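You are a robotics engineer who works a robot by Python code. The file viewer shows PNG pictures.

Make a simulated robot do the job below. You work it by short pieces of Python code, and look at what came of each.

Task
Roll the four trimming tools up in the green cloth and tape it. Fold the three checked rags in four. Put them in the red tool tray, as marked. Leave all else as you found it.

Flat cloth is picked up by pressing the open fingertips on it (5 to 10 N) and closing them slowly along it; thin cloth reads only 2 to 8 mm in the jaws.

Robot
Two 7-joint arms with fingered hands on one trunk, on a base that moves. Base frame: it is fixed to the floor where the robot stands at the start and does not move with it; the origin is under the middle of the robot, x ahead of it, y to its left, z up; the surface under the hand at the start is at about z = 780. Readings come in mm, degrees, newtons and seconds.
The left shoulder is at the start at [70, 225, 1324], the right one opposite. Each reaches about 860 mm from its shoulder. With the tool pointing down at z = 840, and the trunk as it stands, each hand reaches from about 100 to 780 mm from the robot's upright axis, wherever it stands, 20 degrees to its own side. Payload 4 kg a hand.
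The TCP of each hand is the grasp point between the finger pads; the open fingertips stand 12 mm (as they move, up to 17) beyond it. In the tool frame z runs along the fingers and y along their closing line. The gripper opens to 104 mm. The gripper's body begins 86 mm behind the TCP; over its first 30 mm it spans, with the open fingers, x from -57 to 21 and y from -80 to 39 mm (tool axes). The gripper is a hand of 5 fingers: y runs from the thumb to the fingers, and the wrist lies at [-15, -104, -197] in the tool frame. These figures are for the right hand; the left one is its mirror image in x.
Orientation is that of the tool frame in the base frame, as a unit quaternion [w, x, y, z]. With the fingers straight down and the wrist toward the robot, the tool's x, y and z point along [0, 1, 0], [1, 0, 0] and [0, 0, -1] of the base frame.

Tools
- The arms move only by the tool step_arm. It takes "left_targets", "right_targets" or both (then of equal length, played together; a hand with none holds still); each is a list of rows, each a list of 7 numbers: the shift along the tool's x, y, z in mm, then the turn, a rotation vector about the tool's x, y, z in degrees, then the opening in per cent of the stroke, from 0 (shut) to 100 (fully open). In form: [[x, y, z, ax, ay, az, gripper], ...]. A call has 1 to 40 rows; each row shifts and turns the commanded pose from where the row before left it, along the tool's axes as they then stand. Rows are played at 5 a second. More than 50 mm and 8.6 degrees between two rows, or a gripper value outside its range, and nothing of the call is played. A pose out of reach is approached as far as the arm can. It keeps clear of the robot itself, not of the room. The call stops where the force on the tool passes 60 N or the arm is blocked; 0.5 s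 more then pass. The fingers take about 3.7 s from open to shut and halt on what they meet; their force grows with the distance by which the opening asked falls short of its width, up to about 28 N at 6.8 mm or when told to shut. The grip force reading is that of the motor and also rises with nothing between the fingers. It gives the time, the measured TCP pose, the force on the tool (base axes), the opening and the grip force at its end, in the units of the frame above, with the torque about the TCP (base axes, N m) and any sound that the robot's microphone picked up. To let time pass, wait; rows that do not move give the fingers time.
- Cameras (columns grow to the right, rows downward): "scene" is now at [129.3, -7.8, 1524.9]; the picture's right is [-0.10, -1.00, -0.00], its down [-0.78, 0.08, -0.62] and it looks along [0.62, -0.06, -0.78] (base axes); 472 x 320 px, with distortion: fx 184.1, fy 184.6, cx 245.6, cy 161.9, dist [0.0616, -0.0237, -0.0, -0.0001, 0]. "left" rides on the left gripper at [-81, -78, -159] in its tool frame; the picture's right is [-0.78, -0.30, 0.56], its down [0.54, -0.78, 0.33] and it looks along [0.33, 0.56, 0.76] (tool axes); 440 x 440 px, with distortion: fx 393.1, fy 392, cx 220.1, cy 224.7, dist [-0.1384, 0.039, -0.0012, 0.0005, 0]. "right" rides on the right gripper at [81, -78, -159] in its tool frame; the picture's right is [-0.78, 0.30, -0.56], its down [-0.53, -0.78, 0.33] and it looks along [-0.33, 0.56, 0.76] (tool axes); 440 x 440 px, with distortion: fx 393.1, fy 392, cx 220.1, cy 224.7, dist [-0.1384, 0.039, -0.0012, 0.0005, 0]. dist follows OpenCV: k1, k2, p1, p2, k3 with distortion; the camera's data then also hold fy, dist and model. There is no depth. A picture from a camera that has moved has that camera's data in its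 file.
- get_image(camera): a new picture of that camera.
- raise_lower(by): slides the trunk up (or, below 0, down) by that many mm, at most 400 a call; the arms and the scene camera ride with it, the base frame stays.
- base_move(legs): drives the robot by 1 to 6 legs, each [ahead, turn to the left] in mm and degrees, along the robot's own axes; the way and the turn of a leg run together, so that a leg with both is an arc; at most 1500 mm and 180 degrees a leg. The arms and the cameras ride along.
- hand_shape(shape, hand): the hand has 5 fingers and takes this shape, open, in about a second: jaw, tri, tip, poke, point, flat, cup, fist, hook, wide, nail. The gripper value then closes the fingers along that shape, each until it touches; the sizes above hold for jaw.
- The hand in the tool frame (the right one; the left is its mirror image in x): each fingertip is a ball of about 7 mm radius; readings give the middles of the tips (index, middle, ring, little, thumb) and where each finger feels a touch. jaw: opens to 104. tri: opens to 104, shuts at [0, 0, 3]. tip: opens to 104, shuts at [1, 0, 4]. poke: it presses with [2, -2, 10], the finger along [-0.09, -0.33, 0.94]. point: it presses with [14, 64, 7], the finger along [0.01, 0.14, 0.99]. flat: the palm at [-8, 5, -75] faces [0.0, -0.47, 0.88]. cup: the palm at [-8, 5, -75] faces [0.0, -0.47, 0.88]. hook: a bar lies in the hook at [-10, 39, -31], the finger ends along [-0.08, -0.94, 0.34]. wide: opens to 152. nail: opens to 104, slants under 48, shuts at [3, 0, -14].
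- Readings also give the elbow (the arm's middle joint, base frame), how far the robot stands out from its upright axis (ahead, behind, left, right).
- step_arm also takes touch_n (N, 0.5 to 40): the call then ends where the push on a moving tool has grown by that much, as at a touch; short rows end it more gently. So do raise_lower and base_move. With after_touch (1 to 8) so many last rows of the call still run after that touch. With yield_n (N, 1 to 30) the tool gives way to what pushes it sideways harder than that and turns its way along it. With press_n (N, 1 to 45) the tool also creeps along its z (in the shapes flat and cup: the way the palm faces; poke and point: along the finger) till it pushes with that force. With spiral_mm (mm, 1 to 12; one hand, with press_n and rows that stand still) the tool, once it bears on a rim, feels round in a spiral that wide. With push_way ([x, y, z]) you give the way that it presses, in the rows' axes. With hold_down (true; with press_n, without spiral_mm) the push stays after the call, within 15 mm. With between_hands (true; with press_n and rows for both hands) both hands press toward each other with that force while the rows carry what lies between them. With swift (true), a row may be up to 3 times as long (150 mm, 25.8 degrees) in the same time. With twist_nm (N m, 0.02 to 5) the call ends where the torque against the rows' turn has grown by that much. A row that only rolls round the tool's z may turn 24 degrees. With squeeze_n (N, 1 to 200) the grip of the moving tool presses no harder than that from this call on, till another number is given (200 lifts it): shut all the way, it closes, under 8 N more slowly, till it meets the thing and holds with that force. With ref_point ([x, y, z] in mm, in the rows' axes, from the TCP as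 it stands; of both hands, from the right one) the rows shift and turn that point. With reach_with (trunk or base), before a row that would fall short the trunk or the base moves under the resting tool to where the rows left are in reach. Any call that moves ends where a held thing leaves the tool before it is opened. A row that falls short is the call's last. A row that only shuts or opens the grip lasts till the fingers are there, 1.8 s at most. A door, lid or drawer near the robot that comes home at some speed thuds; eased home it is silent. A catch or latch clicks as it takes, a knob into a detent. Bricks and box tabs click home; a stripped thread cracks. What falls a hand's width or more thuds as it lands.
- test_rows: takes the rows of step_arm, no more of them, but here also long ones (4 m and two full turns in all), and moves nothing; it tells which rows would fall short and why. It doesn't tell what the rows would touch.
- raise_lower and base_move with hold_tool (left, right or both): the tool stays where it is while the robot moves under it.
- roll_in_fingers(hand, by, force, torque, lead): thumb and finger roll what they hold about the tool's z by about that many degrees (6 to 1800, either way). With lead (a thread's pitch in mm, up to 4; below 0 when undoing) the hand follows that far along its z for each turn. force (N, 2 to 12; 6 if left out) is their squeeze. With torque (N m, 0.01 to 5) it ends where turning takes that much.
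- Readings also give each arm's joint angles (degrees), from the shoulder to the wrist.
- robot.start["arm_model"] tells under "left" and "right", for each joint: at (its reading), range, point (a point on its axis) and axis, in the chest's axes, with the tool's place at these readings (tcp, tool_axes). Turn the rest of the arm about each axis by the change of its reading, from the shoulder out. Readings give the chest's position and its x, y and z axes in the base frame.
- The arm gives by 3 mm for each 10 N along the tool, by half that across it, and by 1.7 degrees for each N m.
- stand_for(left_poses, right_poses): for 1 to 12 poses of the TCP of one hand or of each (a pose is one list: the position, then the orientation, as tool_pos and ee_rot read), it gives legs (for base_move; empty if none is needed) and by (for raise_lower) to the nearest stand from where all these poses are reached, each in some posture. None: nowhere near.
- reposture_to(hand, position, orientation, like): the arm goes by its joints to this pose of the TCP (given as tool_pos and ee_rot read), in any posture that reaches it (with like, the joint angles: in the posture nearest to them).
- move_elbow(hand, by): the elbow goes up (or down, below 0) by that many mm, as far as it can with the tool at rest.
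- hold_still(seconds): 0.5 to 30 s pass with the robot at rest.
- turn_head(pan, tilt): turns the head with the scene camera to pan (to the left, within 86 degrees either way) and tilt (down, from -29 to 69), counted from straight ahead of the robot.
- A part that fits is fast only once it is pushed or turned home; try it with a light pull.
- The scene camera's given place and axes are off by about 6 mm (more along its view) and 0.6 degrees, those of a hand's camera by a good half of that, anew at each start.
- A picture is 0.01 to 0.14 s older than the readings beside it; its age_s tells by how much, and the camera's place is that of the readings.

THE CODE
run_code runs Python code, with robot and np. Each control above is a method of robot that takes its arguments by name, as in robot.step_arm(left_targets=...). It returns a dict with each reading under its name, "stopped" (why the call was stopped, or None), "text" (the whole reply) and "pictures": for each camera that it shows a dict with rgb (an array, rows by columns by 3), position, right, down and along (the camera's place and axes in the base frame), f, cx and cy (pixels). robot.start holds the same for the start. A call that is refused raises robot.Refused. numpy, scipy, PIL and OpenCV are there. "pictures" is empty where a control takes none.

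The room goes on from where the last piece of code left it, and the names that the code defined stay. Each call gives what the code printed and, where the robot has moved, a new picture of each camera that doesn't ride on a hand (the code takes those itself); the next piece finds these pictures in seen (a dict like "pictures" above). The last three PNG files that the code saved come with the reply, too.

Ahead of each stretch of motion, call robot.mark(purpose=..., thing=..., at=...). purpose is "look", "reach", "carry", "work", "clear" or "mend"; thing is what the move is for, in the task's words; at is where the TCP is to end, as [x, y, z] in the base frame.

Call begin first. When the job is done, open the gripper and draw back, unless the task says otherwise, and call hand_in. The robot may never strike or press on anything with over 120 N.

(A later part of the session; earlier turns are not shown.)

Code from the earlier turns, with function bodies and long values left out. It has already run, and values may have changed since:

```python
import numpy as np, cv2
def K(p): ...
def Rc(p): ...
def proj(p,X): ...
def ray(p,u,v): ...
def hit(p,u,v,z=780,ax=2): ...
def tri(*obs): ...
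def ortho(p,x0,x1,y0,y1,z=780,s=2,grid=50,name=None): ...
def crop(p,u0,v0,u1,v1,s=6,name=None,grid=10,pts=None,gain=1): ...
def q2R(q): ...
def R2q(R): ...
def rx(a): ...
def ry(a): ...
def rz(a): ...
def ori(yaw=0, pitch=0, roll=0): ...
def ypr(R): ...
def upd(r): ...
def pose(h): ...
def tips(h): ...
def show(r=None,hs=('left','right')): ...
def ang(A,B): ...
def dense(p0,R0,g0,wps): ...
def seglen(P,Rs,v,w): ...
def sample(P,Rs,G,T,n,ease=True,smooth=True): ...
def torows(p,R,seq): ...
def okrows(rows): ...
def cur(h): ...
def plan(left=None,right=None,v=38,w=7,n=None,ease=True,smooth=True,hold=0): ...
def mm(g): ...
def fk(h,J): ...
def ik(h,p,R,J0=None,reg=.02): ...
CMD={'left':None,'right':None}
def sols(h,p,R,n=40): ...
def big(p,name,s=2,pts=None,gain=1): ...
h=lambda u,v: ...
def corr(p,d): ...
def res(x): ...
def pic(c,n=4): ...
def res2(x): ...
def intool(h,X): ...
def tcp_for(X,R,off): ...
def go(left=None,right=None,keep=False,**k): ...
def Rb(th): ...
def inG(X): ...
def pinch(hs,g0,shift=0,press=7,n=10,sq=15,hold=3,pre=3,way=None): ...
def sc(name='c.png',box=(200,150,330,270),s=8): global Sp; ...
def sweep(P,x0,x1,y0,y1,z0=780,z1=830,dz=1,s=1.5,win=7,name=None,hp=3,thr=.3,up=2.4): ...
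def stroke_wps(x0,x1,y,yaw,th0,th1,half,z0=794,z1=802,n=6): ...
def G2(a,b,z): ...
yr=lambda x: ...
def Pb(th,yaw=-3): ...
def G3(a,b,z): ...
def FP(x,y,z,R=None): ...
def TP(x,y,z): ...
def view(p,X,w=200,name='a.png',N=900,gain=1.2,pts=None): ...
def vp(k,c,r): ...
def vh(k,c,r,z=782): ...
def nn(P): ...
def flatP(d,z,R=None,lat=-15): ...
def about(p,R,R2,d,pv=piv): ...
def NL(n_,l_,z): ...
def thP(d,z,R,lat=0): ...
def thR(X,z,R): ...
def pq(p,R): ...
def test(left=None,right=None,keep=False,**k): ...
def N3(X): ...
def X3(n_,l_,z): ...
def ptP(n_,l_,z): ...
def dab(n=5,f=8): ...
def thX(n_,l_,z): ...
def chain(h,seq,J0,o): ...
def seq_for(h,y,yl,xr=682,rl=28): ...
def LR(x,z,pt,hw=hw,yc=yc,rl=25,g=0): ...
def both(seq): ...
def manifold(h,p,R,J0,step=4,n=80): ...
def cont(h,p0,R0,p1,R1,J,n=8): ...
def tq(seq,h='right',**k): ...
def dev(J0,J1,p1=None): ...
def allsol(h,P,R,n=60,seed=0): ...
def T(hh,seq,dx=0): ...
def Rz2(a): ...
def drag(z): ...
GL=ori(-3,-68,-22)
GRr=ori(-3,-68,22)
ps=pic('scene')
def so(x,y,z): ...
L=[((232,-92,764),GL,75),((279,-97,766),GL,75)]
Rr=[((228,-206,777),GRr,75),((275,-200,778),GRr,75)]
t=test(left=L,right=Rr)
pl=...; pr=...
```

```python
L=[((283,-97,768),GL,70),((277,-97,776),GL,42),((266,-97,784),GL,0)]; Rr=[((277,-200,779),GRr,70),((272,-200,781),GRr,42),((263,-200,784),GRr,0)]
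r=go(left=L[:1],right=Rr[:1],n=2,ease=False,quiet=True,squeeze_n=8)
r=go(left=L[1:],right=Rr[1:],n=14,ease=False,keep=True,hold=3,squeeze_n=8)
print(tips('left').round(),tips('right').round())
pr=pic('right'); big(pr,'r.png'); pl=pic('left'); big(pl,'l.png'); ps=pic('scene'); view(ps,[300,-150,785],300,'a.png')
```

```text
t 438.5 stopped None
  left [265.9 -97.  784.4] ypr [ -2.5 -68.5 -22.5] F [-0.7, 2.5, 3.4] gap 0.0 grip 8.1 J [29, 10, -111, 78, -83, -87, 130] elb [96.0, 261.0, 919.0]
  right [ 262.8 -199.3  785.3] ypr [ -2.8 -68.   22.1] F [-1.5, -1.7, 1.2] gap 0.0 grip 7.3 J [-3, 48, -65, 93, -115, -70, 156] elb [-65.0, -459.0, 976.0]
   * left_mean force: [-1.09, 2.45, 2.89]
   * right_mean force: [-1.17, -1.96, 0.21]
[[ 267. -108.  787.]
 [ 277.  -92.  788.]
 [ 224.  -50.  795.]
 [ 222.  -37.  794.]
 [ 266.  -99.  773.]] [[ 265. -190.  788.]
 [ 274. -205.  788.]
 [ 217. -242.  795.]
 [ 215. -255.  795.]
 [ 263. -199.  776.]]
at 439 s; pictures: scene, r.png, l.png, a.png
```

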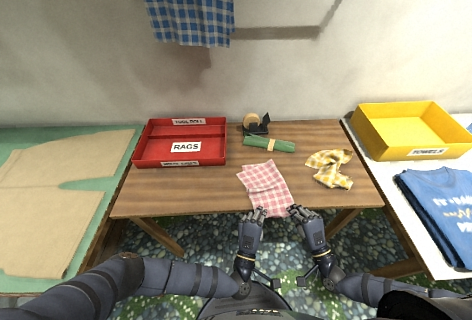

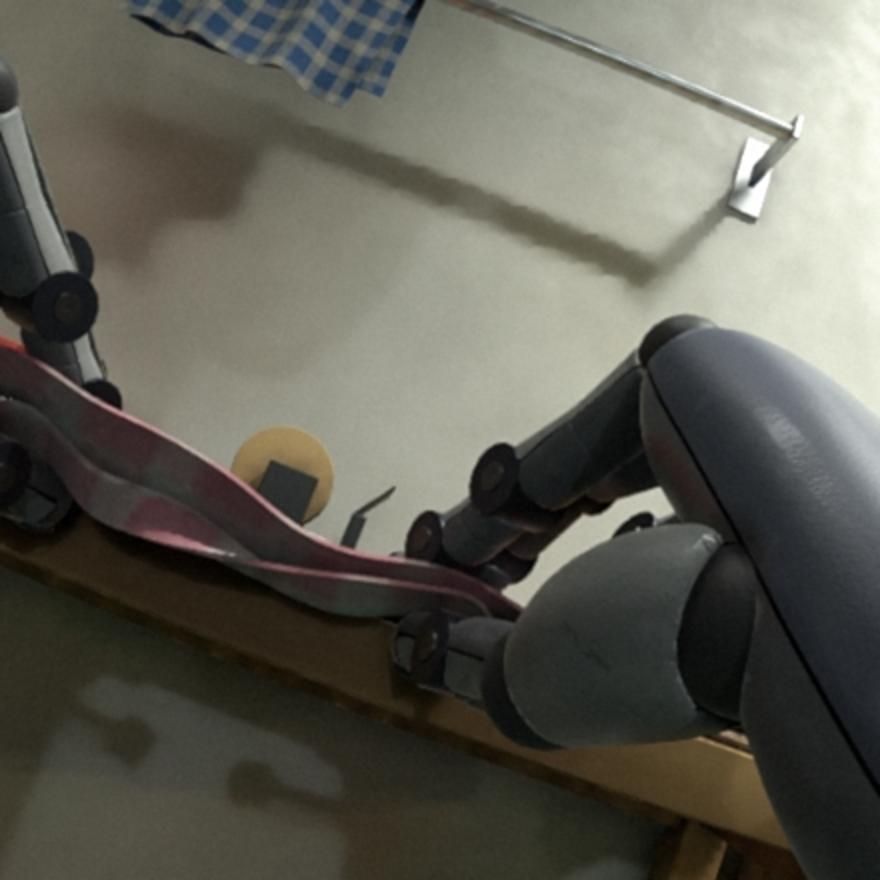

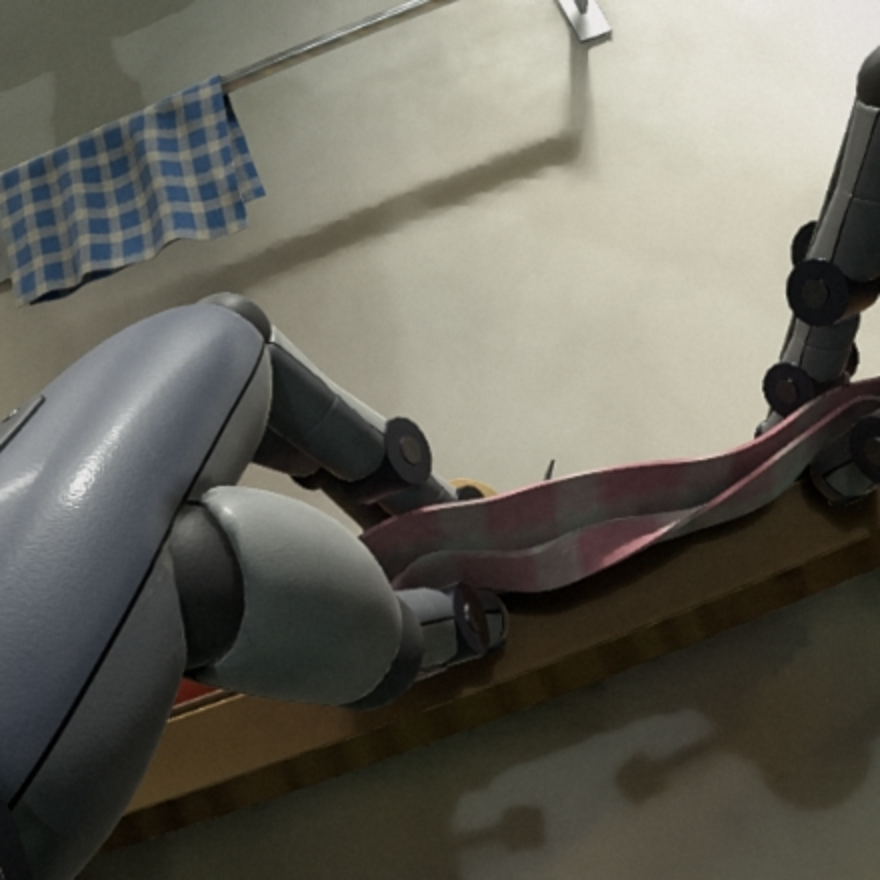

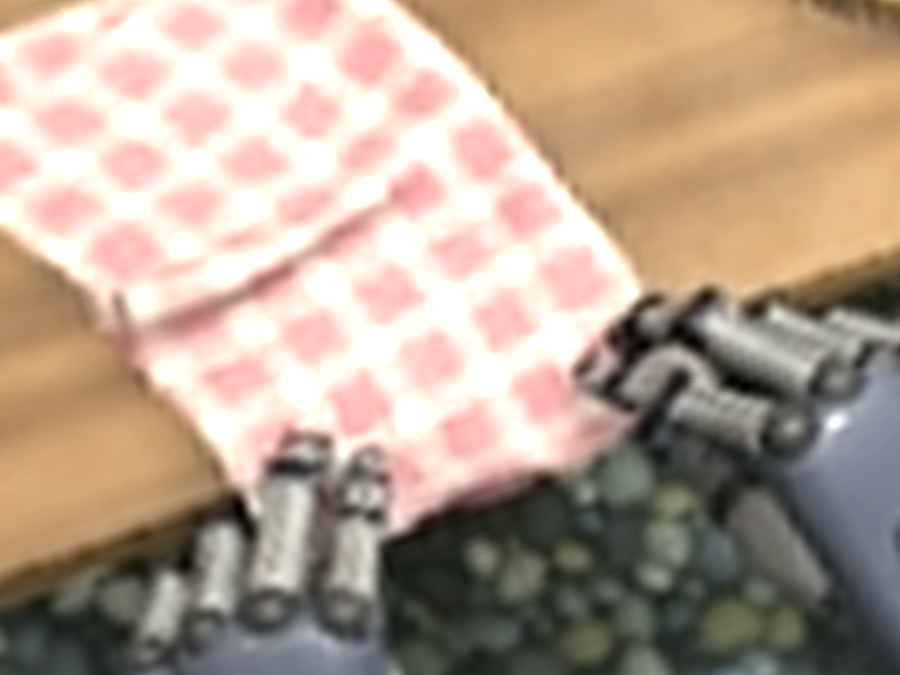

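```python
def LR2(x,y,z,pt,hw=52.5,yaw=-3,rl=22,g=0):
    d=np.r_[Rz2(yaw)@np.array([0,hw]),0]; c=np.array([x,y,z],float)
    return (c+d,ori(yaw,pt,-rl),g),(c-d,ori(yaw,pt,rl),g)
def both2(seq,**k):
    a=[LR2(*s,**k) for s in seq]; return dict(left=[i[0] for i in a],right=[i[1] for i in a])
W=both2([(268,-148,815,-66),(300,-140,895,-60),(365,-120,1000,-54),(420,-90,1080,-50)])
t=test(**W)
if 'every row' in t['text']:
    robot.mark(purpose='carry',thing='pink checked rag',at=[420,-90,1080])
    r=go(**W,v=24)
    pr=pic('right'); big(pr,'r.png'); pl=pic('left'); big(pl,'l.png'); ps=pic('scene'); view(ps,[420,-90,940],500,'a.png')
```

```text
12 rows: every row is in reach
left fingertips at the last pose, as now bent (base frame): [[425.0, -48.0, 1081.0], [435.0, -33.0, 1078.0], [386.0, 10.0, 1103.0], [385.0, 22.0, 1103.0], [420.0, -39.0, 1068.0]]
right fingertips at the last pose, as now bent (base frame): [[421.0, -133.0, 1081.0], [428.0, -149.0, 1078.0], [376.0, -186.0, 1102.0], [375.0, -198.0, 1103.0], [415.0, -142.0, 1069.0]]
t 442.4 stopped None
  left [ 424.3  -37.4 1078.6] ypr [ -3.  -49.8 -21.8] F [-1.8, 1.4, 1.6] gap 0.0 grip 7.6 J [62, 29, -81, 123, -18, -70, 94] elb [207.0, 368.0, 1074.0]
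  right [ 418.4 -143.2 1078.1] ypr [ -3. -50.  22.] F [-2.0, -0.4, -2.8] gap 0.0 grip 7.6 J [36, 56, -51, 134, -15, -52, 88] elb [67.0, -490.0, 1057.0]
at 444 s; pictures: scene, r.png, l.png, a.png
```

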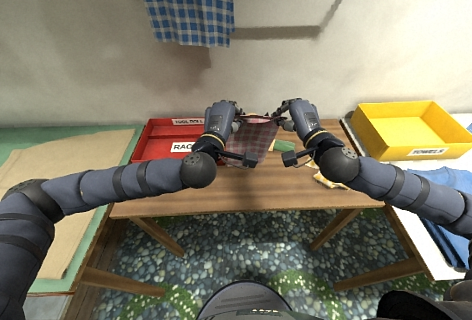

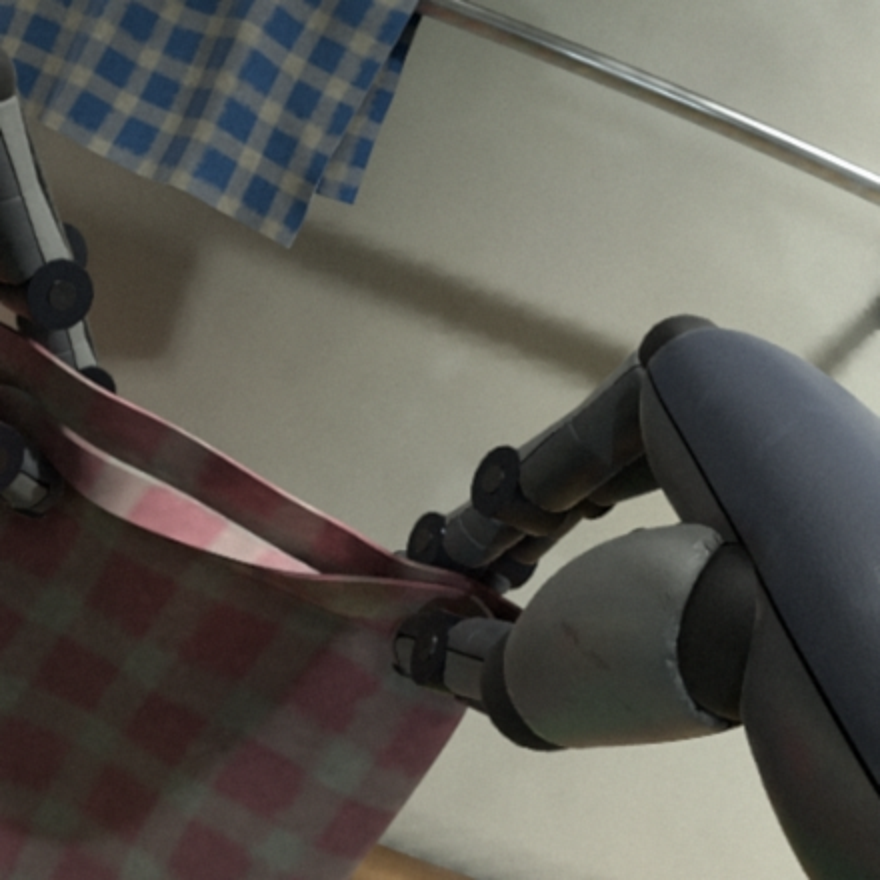

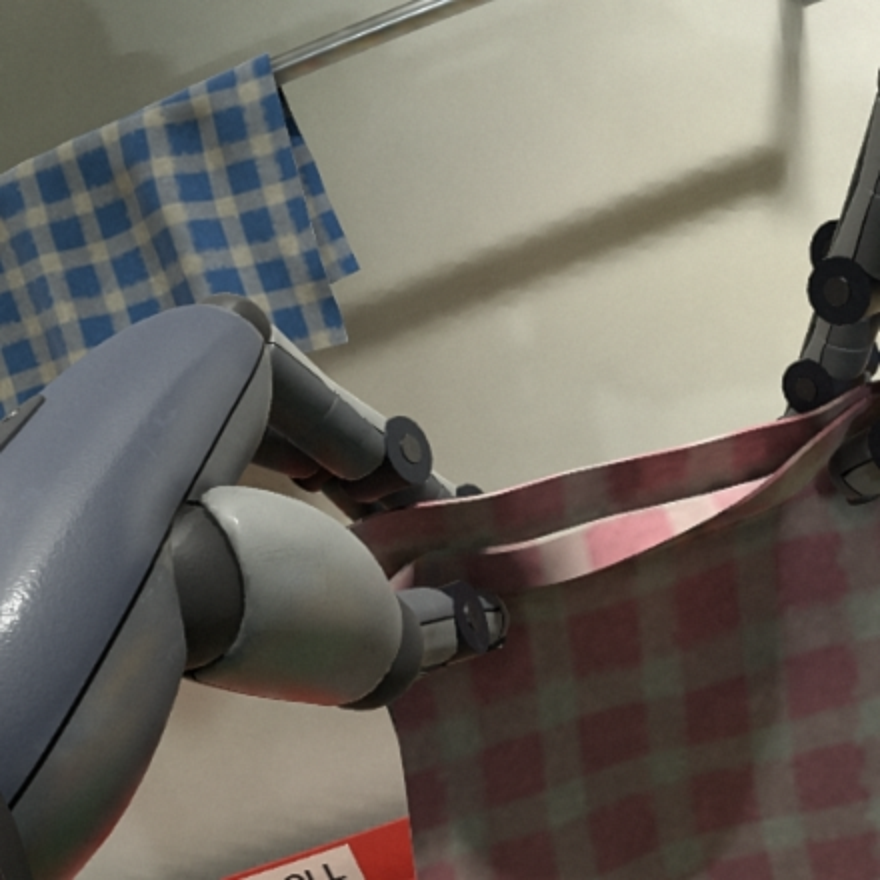

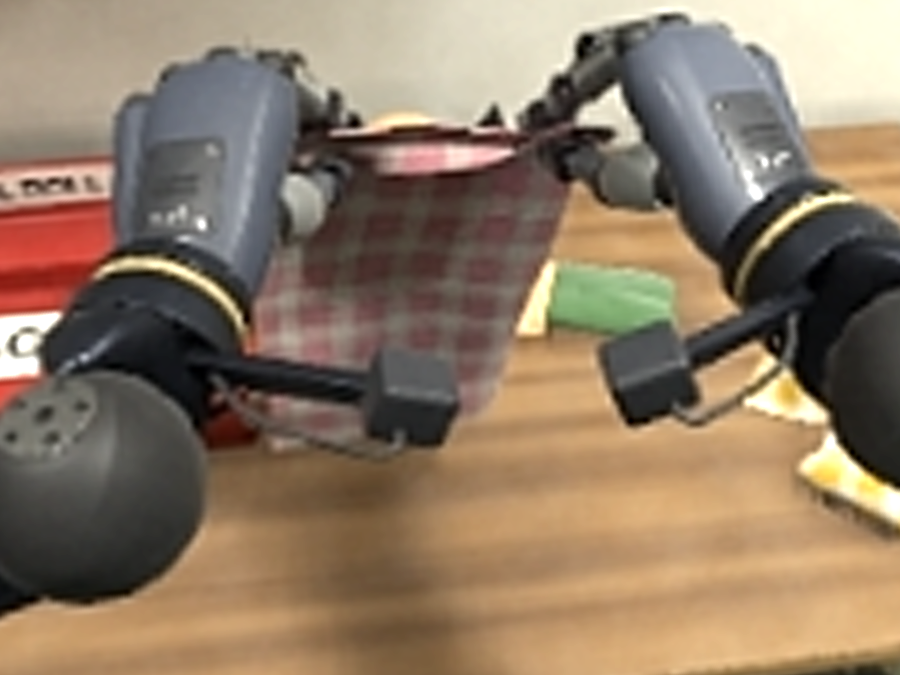

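```python
for x in(405,420,435): print(x,[hit(*vp('a',*q),x,0).round().tolist() for q in[(475,412),(268,450),(258,330),(520,300),(565,185)]])
print([hit(pl,*h(*q),425,0).round().tolist() for q in[(395,715),(410,870)]],[hit(pr,*h(*q),422,0).round().tolist() for q in[(465,712),(350,878)]])
for dx in(100,130):
    W=both2([(420+dx,110,1085,-50),(525,118,1040,-48),(560,118,1005,-46),(655,112,905,-42),(610,115,875,-32),(555,118,815,-22)])
    for hh in W: T(hh,W[hh],dx)
```

```text
405 [[405.0, -102.0, 889.0], [405.0, 19.0, 883.0], [405.0, 12.0, 983.0], [405.0, -125.0, 978.0], [405.0, -144.0, 1053.0]]
420 [[420.0, -106.0, 870.0], [420.0, 20.0, 864.0], [420.0, 13.0, 967.0], [420.0, -129.0, 962.0], [420.0, -149.0, 1040.0]]
435 [[435.0, -109.0, 850.0], [435.0, 21.0, 844.0], [435.0, 13.0, 951.0], [435.0, -134.0, 946.0], [435.0, -154.0, 1027.0]]
[[425.0, -10.0, 1052.0], [425.0, 3.0, 1008.0]] [[422.0, -160.0, 1052.0], [422.0, -149.0, 996.0]]
left 100 19 every row is in reach
right 100 19 right hand would fall short: row 6, 7, 8, 9, 10, 11, 13 (row 6: the arm would meet the other arm; short by 10.0 mm and 0.0 degrees; another posture of the arm reaches the last pose; with reach_with the robot looks for a place from which the rows are in reach)
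left 130 19 every row is in reach
right 130 19 right hand would fall short: row 6, 7, 8, 9, 10, 11, 12, 13 (row 6: the arm would meet the other arm; short by 11.0 mm and 0.0 degrees; another posture of the arm reaches the last pose; with reach_with the robot looks for a place from which the rows are in rea
at 444 s; pictures: scene
```

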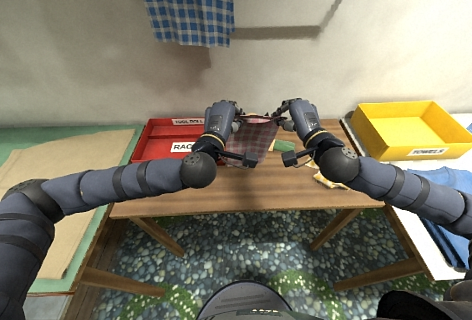

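```python
def T2(W,dx=0,v=48,w=8.4):
    for k in CMD: CMD[k]=None
    Wd={hh:[(np.array(p,float)-[dx,0,0],R,g) for p,R,g in W[hh]] for hh in W}
    rows,_=plan(**Wd,v=v,w=w,ease=False)
    t=robot.test_rows(**{hh+'_targets':rows[hh][:40] for hh in W})['text']; print(dx,len(rows[list(W)[0]]),[l[:230] for l in t.split('\n') if 'fingertips' not in l])
for dx in(70,100,130):
    W=both2([(425+dx,110,1095,-50),(525,118,1040,-48),(560,118,1005,-46),(655,112,905,-42),(610,115,875,-32),(555,118,815,-22)])
    T2(W,dx)
```

```text
70 19 ['every row is in reach']
100 19 ['every row is in reach']
130 19 ['every row is in reach']
at 444 s; pictures: scene
```

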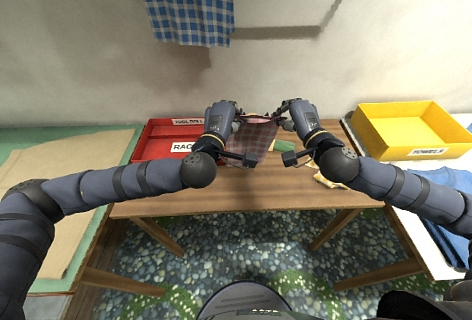

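```python
def off(W,dl):
    W['left']=[(p+np.array(d,float),R,g) for (p,R,g),d in zip(W['left'],dl)]; return W
robot.mark(purpose='carry',thing='pink checked rag',at=[535,120,1100])
W=off(both2([(422,122,1102,-50)],hw=52),[(0,0,-17)]); r=go(**W,v=30)
if not r['stopped']:
    r=upd(robot.base_move(legs=[[110,0]])); show(r)
    pr=pic('right'); big(pr,'r.png'); ps=pic('scene'); view(ps,[540,120,920],450,'a.png'); ortho(ps,450,800,-20,430,z=833,s=2,name='o.png')
```

```text
t 446.9 stopped None
  left [ 423.9  174.3 1084.5] ypr [ -3.1 -49.9 -21.9] F [-0.6, 2.0, 2.9] gap 0.0 grip 8.4 J [59, 71, -75, 131, -20, -40, 109] elb [54.0, 530.0, 1147.0]
  right [ 420.3   70.3 1101.9] ypr [ -3.  -50.1  22.1] F [-2.4, -2.2, -2.4] gap 0.0 grip 8.2 J [49, 14, -66, 120, -24, -77, 75] elb [191.0, -286.0, 1001.0]
t 448.6 stopped None
  left [ 534.9  173.9 1083.8] ypr [ -3.  -49.8 -21.8] F [0.0, 2.2, 0.7] gap 0.0 grip 7.6 J [59, 71, -75, 131, -20, -40, 109] elb [164.0, 530.0, 1147.0]
  right [ 531.    70.2 1101.2] ypr [ -2.9 -49.9  21.9] F [-1.7, -1.4, -0.9] gap 0.0 grip 8.0 J [49, 14, -66, 120, -24, -77, 75] elb [300.0, -286.0, 1001.0]
at 450 s; pictures: scene, r.png, a.png, o.png
```

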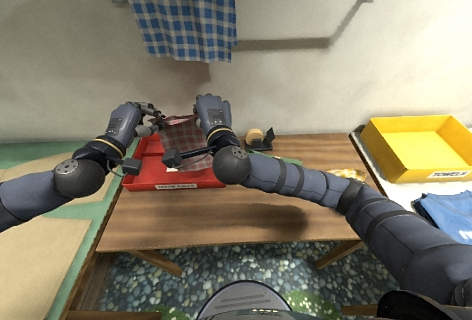

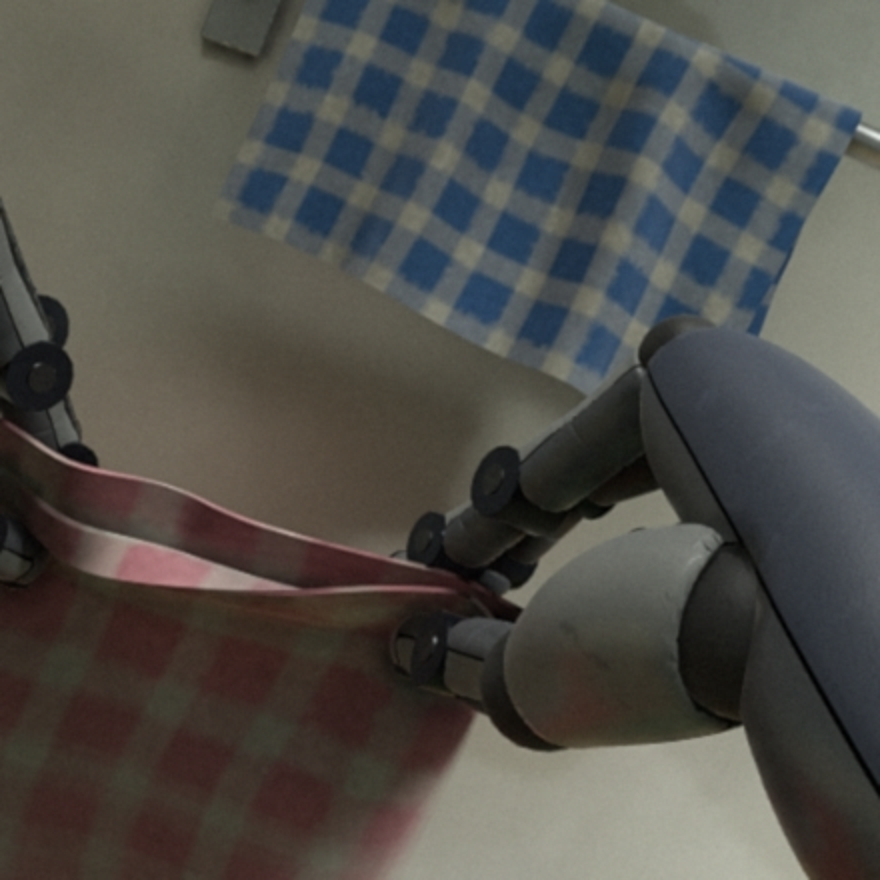

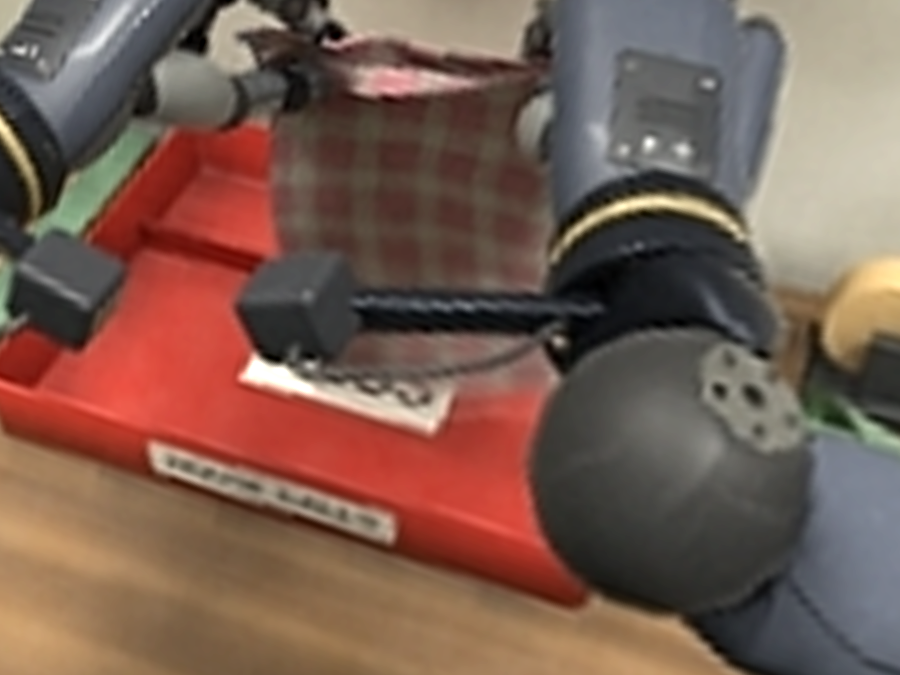

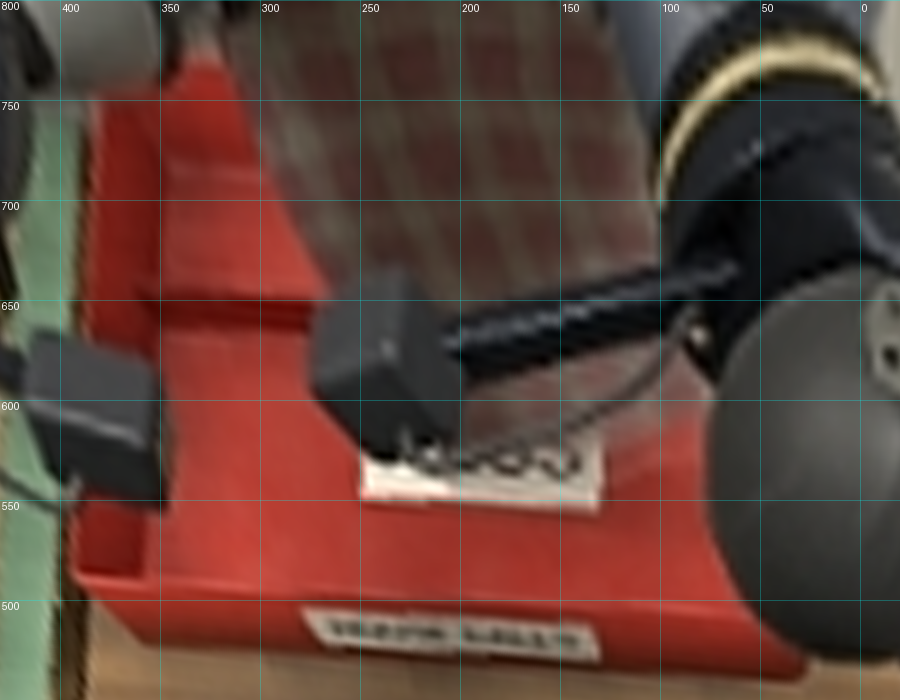

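```python
W=off(both2([(520,118,1045,-48)],hw=52),[(0,0,-17)]); t=test(**W)
if 'every row' in t['text']:
    r=go(**W,v=20)
    pr=pic('right'); big(pr,'r.png'); pl=pic('left'); big(pl,'l.png'); ps=pic('scene',8); view(ps,[540,120,830],330,'a.png',gain=1.6)
```

```text
2 rows: every row is in reach
left fingertips at the last pose, as now bent (base frame): [[522.0, 159.0, 1031.0], [531.0, 175.0, 1028.0], [482.0, 220.0, 1060.0], [482.0, 233.0, 1060.0], [517.0, 168.0, 1019.0]]
right fingertips at the last pose, as now bent (base frame): [[519.0, 76.0, 1048.0], [525.0, 60.0, 1045.0], [472.0, 20.0, 1077.0], [471.0, 8.0, 1075.0], [513.0, 67.0, 1036.0]]
t 453.4 stopped None
  left [ 521.5  169.7 1028.3] ypr [ -3.3 -47.9 -21.7] F [-0.8, 2.0, -0.3] gap 0.0 grip 8.5 J [50, 69, -75, 130, -31, -41, 114] elb [160.0, 526.0, 1125.0]
  right [ 516.3   65.8 1045.7] ypr [ -3.1 -48.1  22.1] F [-2.0, -1.3, -1.4] gap 0.0 grip 7.9 J [43, 16, -69, 119, -30, -74, 80] elb [274.0, -300.0, 977.0]
at 454 s; pictures: scene, r.png, l.png, a.png
```

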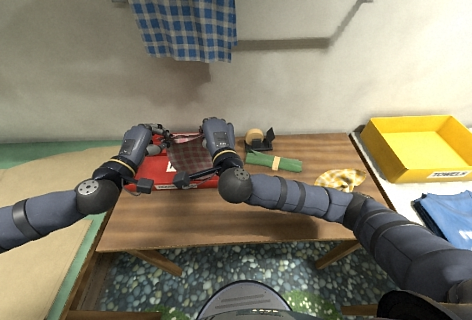

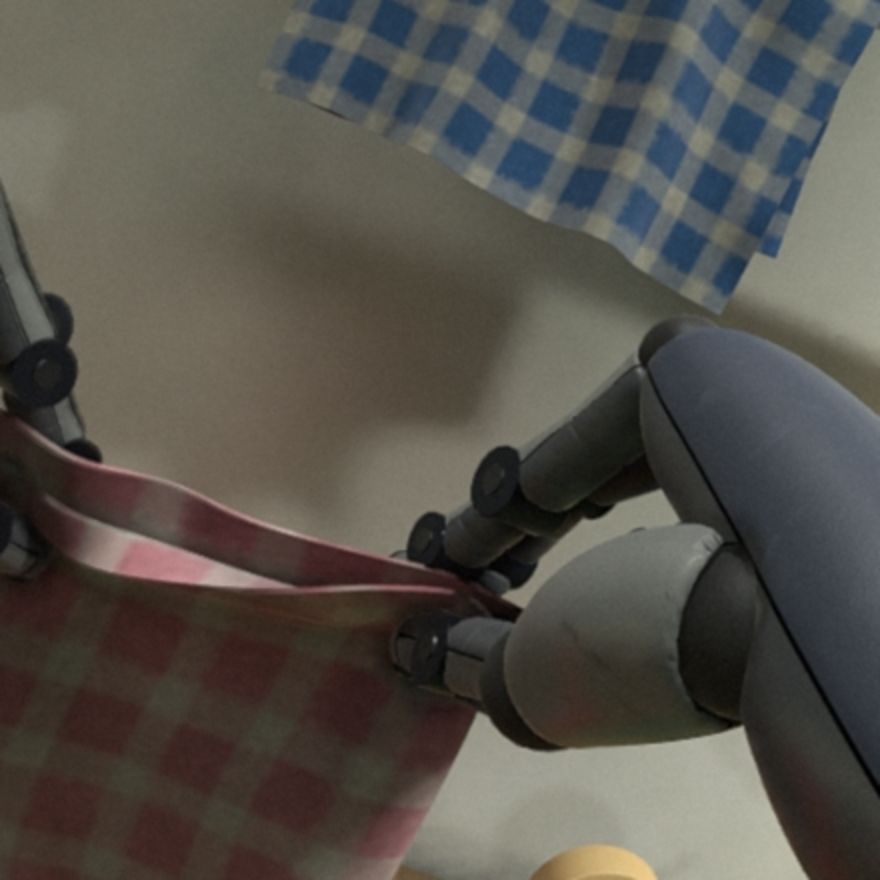

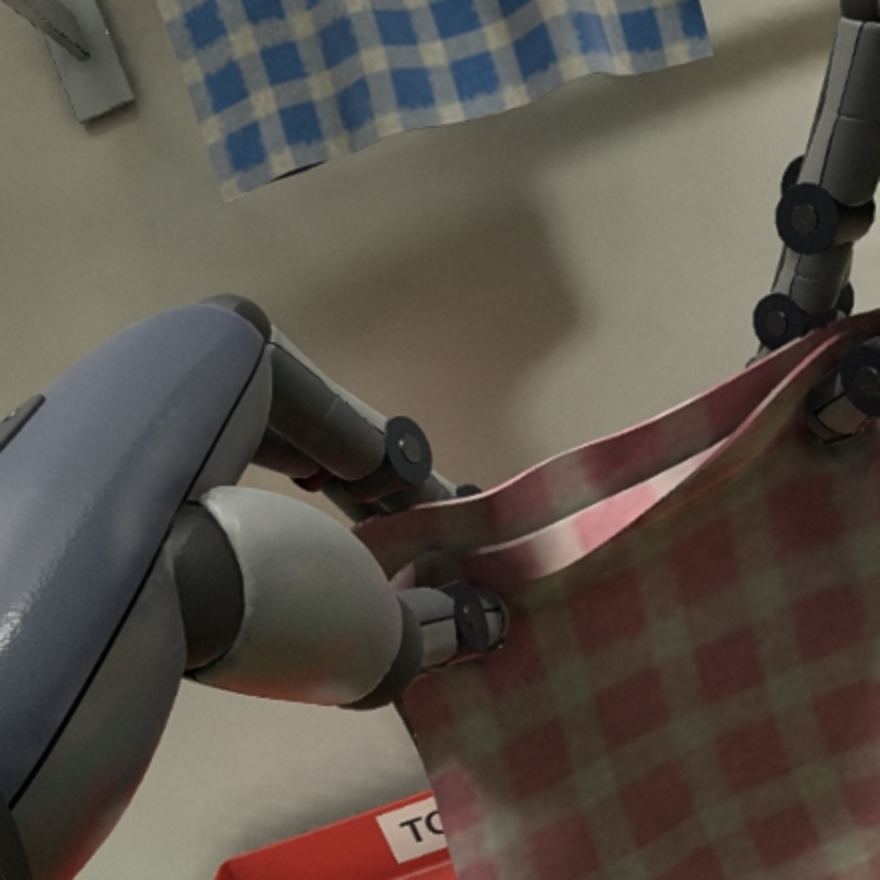

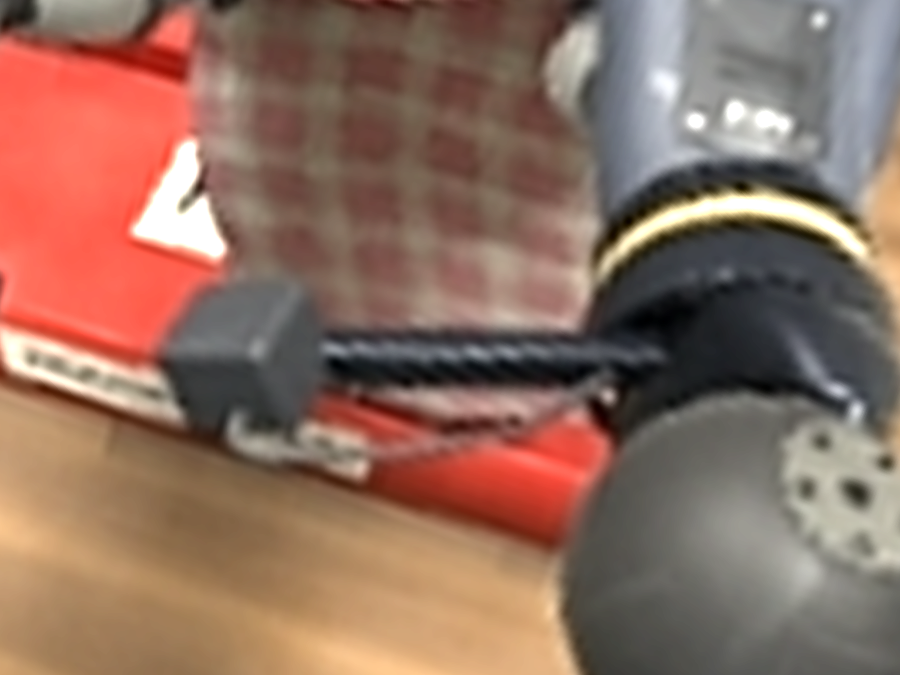

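```python
print([vh('a',*q,800).tolist() for q in[(440,420),(360,397),(590,380)]])
robot.mark(purpose='work',thing='pink checked rag',at=[645,115,905])
W=off(both2([(524,120,1025,-48),(556,120,990,-47),(645,116,905,-45)],hw=52),[(0,0,-17),(0,0,-17),(0,0,-15)]); t=test(**W)
if 'every row' in t['text']:
    r=go(**W,v=18)
    pr=pic('right'); big(pr,'r.png'); pl=pic('left'); big(pl,'l.png'); ps=pic('scene',8); view(ps,[580,120,810],330,'a.png',gain=1.4)
```

```text
[[523.7, 118.8, 800.0], [525.2, 150.8, 800.0], [557.8, 69.7, 800.0]]
8 rows: every row is in reach
left fingertips at the last pose, as now bent (base frame): [[649.0, 157.0, 893.0], [658.0, 173.0, 890.0], [610.0, 218.0, 924.0], [611.0, 231.0, 924.0], [643.0, 166.0, 881.0]]
right fingertips at the last pose, as now bent (base frame): [[645.0, 74.0, 907.0], [651.0, 58.0, 903.0], [600.0, 18.0, 939.0], [599.0, 6.0, 937.0], [639.0, 65.0, 896.0]]
t 457.3 stopped None
  left [648.  167.7 891.2] ypr [ -2.6 -45.3 -22.4] F [-1.4, 0.2, 1.5] gap 0.0 grip 8.2 J [44, 47, -72, 89, -56, -24, 135] elb [224.0, 451.0, 1040.0]
  right [642.3  64.1 905.4] ypr [ -3.1 -45.1  22.2] F [-0.9, -0.6, -2.1] gap 0.0 grip 7.7 J [42, 12, -68, 82, -39, -46, 100] elb [274.0, -277.0, 970.0]
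at 457 s; pictures: scene, r.png, l.png, a.png
```

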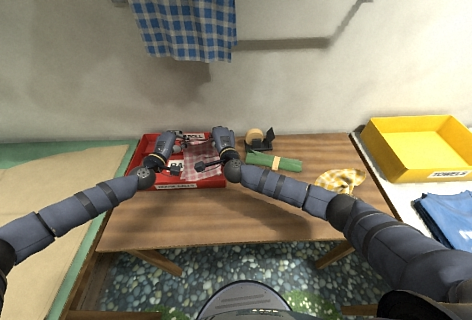

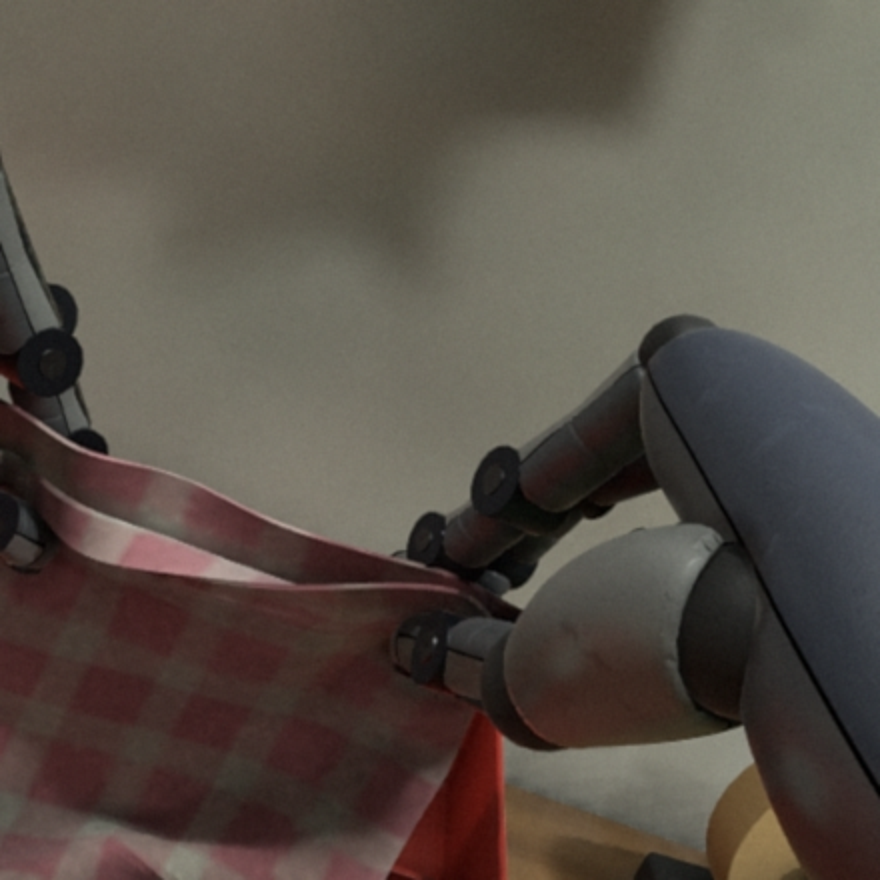

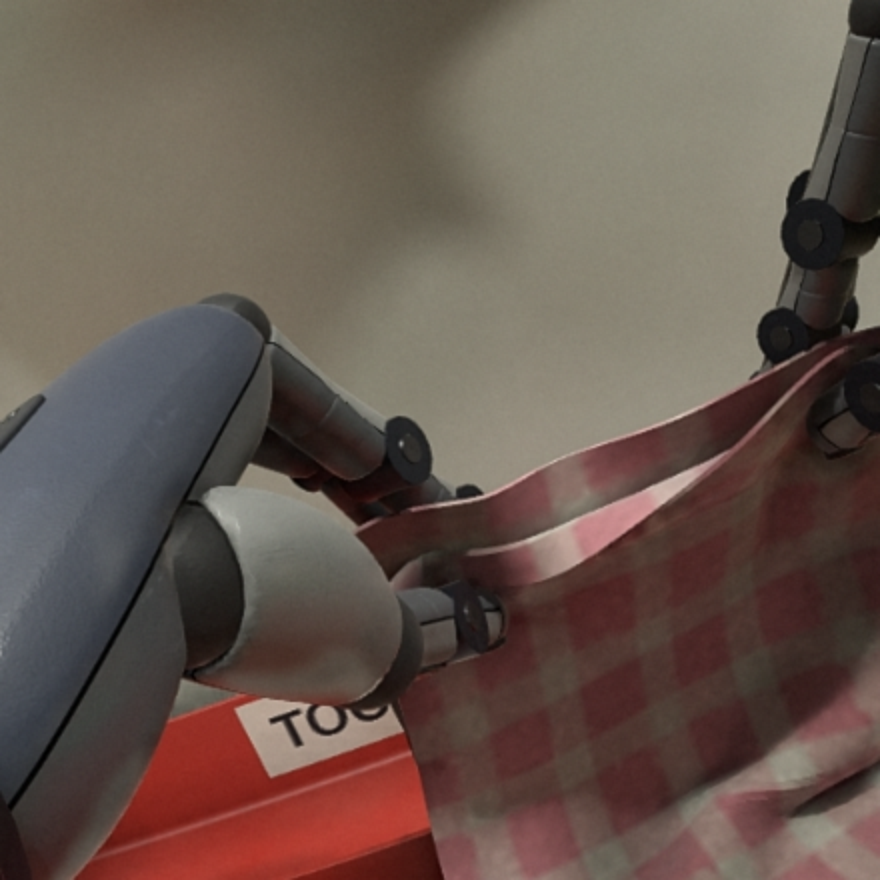

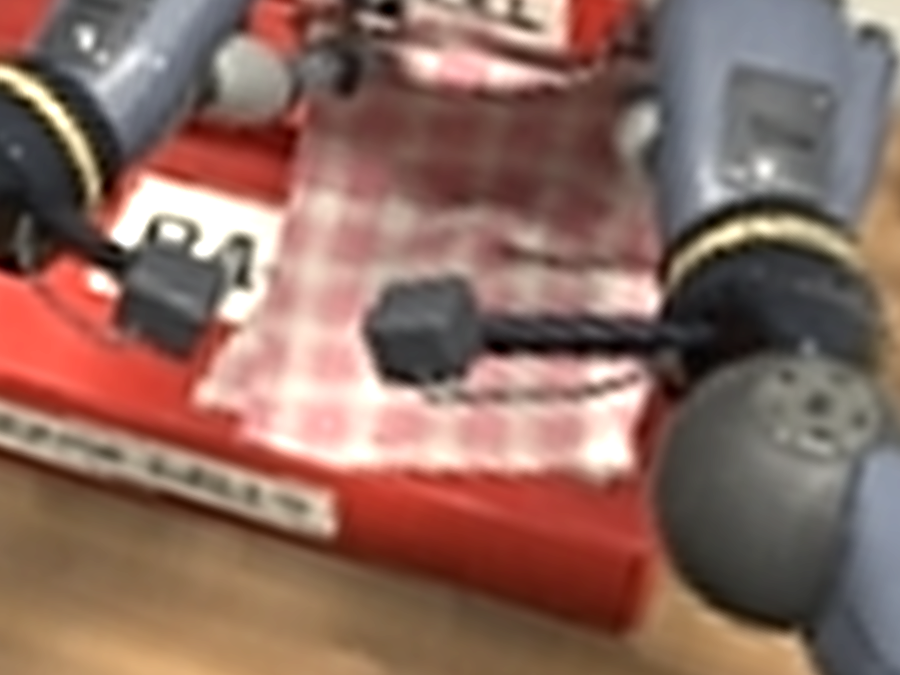

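```python
for z in(787,800): print(z,[vh('a',*q,z).tolist() for q in[(192,402),(240,438),(340,468),(480,468),(635,473),(650,380),(270,270)]])
ortho(ps,480,760,-20,280,z=788,s=3,name='o.png')
```

```text
787 [[542.8, 209.0, 787.0], [531.8, 186.4, 787.0], [528.6, 147.1, 787.0], [541.9, 98.2, 787.0], [554.6, 43.5, 787.0], [597.8, 47.0, 787.0], [612.2, 201.6, 787.0]]
800 [[533.8, 204.4, 800.0], [523.0, 182.3, 800.0], [519.8, 143.8, 800.0], [532.9, 95.9, 800.0], [545.3, 42.4, 800.0], [587.6, 45.9, 800.0], [601.7, 197.2, 800.0]]
at 457 s; pictures: o.png
```

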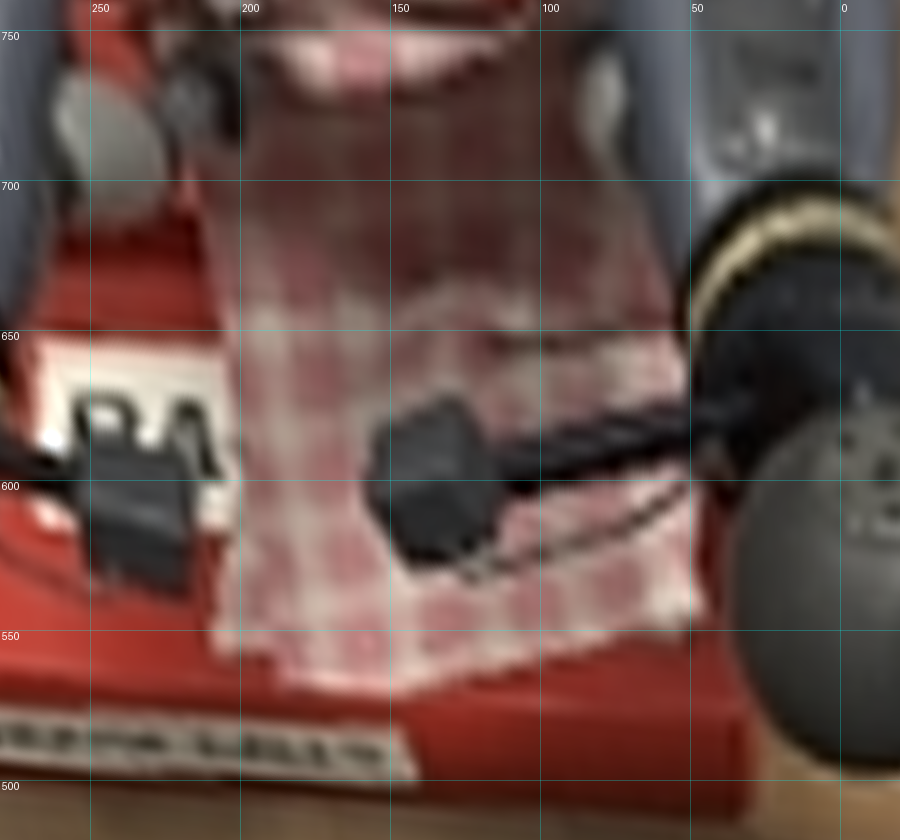

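```python
L=[((620,169,874),ori(-3,-36,-22),0),((590,171,843),ori(-2,-26,-22),0),((575,172,820),ori(-1,-20,-22),0)]
Rr=[((616,65,884),ori(-3,-36,22),0),((587,66,848),ori(-2,-26,22),0),((571,67,822),ori(-1,-20,22),0)]
t=test(left=L,right=Rr)
if 'every row' in t['text']:
    robot.mark(purpose='work',thing='pink checked rag',at=[573,120,821])
    r=go(left=L,right=Rr,v=16,touch_n=10)
    pr=pic('right'); big(pr,'r.png'); pl=pic('left'); big(pl,'l.png'); ps=pic('scene',8); view(ps,[580,120,810],330,'a.png',gain=1.4)
```

```text
6 rows: every row is in reach
left fingertips at the last pose, as now bent (base frame): [[577.0, 161.0, 821.0], [583.0, 177.0, 815.0], [553.0, 220.0, 867.0], [554.0, 233.0, 867.0], [567.0, 171.0, 813.0]]
right fingertips at the last pose, as now bent (base frame): [[574.0, 77.0, 823.0], [578.0, 61.0, 816.0], [548.0, 20.0, 869.0], [546.0, 7.0, 868.0], [563.0, 68.0, 815.0]]
t 462.4 stopped None
  left [575.4 172.4 819.6] ypr [ -1.2 -20.1 -21.7] F [0.4, -0.1, 1.3] gap 0.0 grip 8.2 J [59, 52, -95, 98, -10, -28, 114] elb [238.0, 472.0, 1092.0]
  right [571.2  67.5 822.1] ypr [ -1.  -20.   22.1] F [-1.0, 0.3, 0.6] gap 0.0 grip 7.7 J [41, 15, -72, 88, -9, -53, 88] elb [267.0, -293.0, 968.0]
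at 462 s; pictures: scene, r.png, l.png, a.png
```

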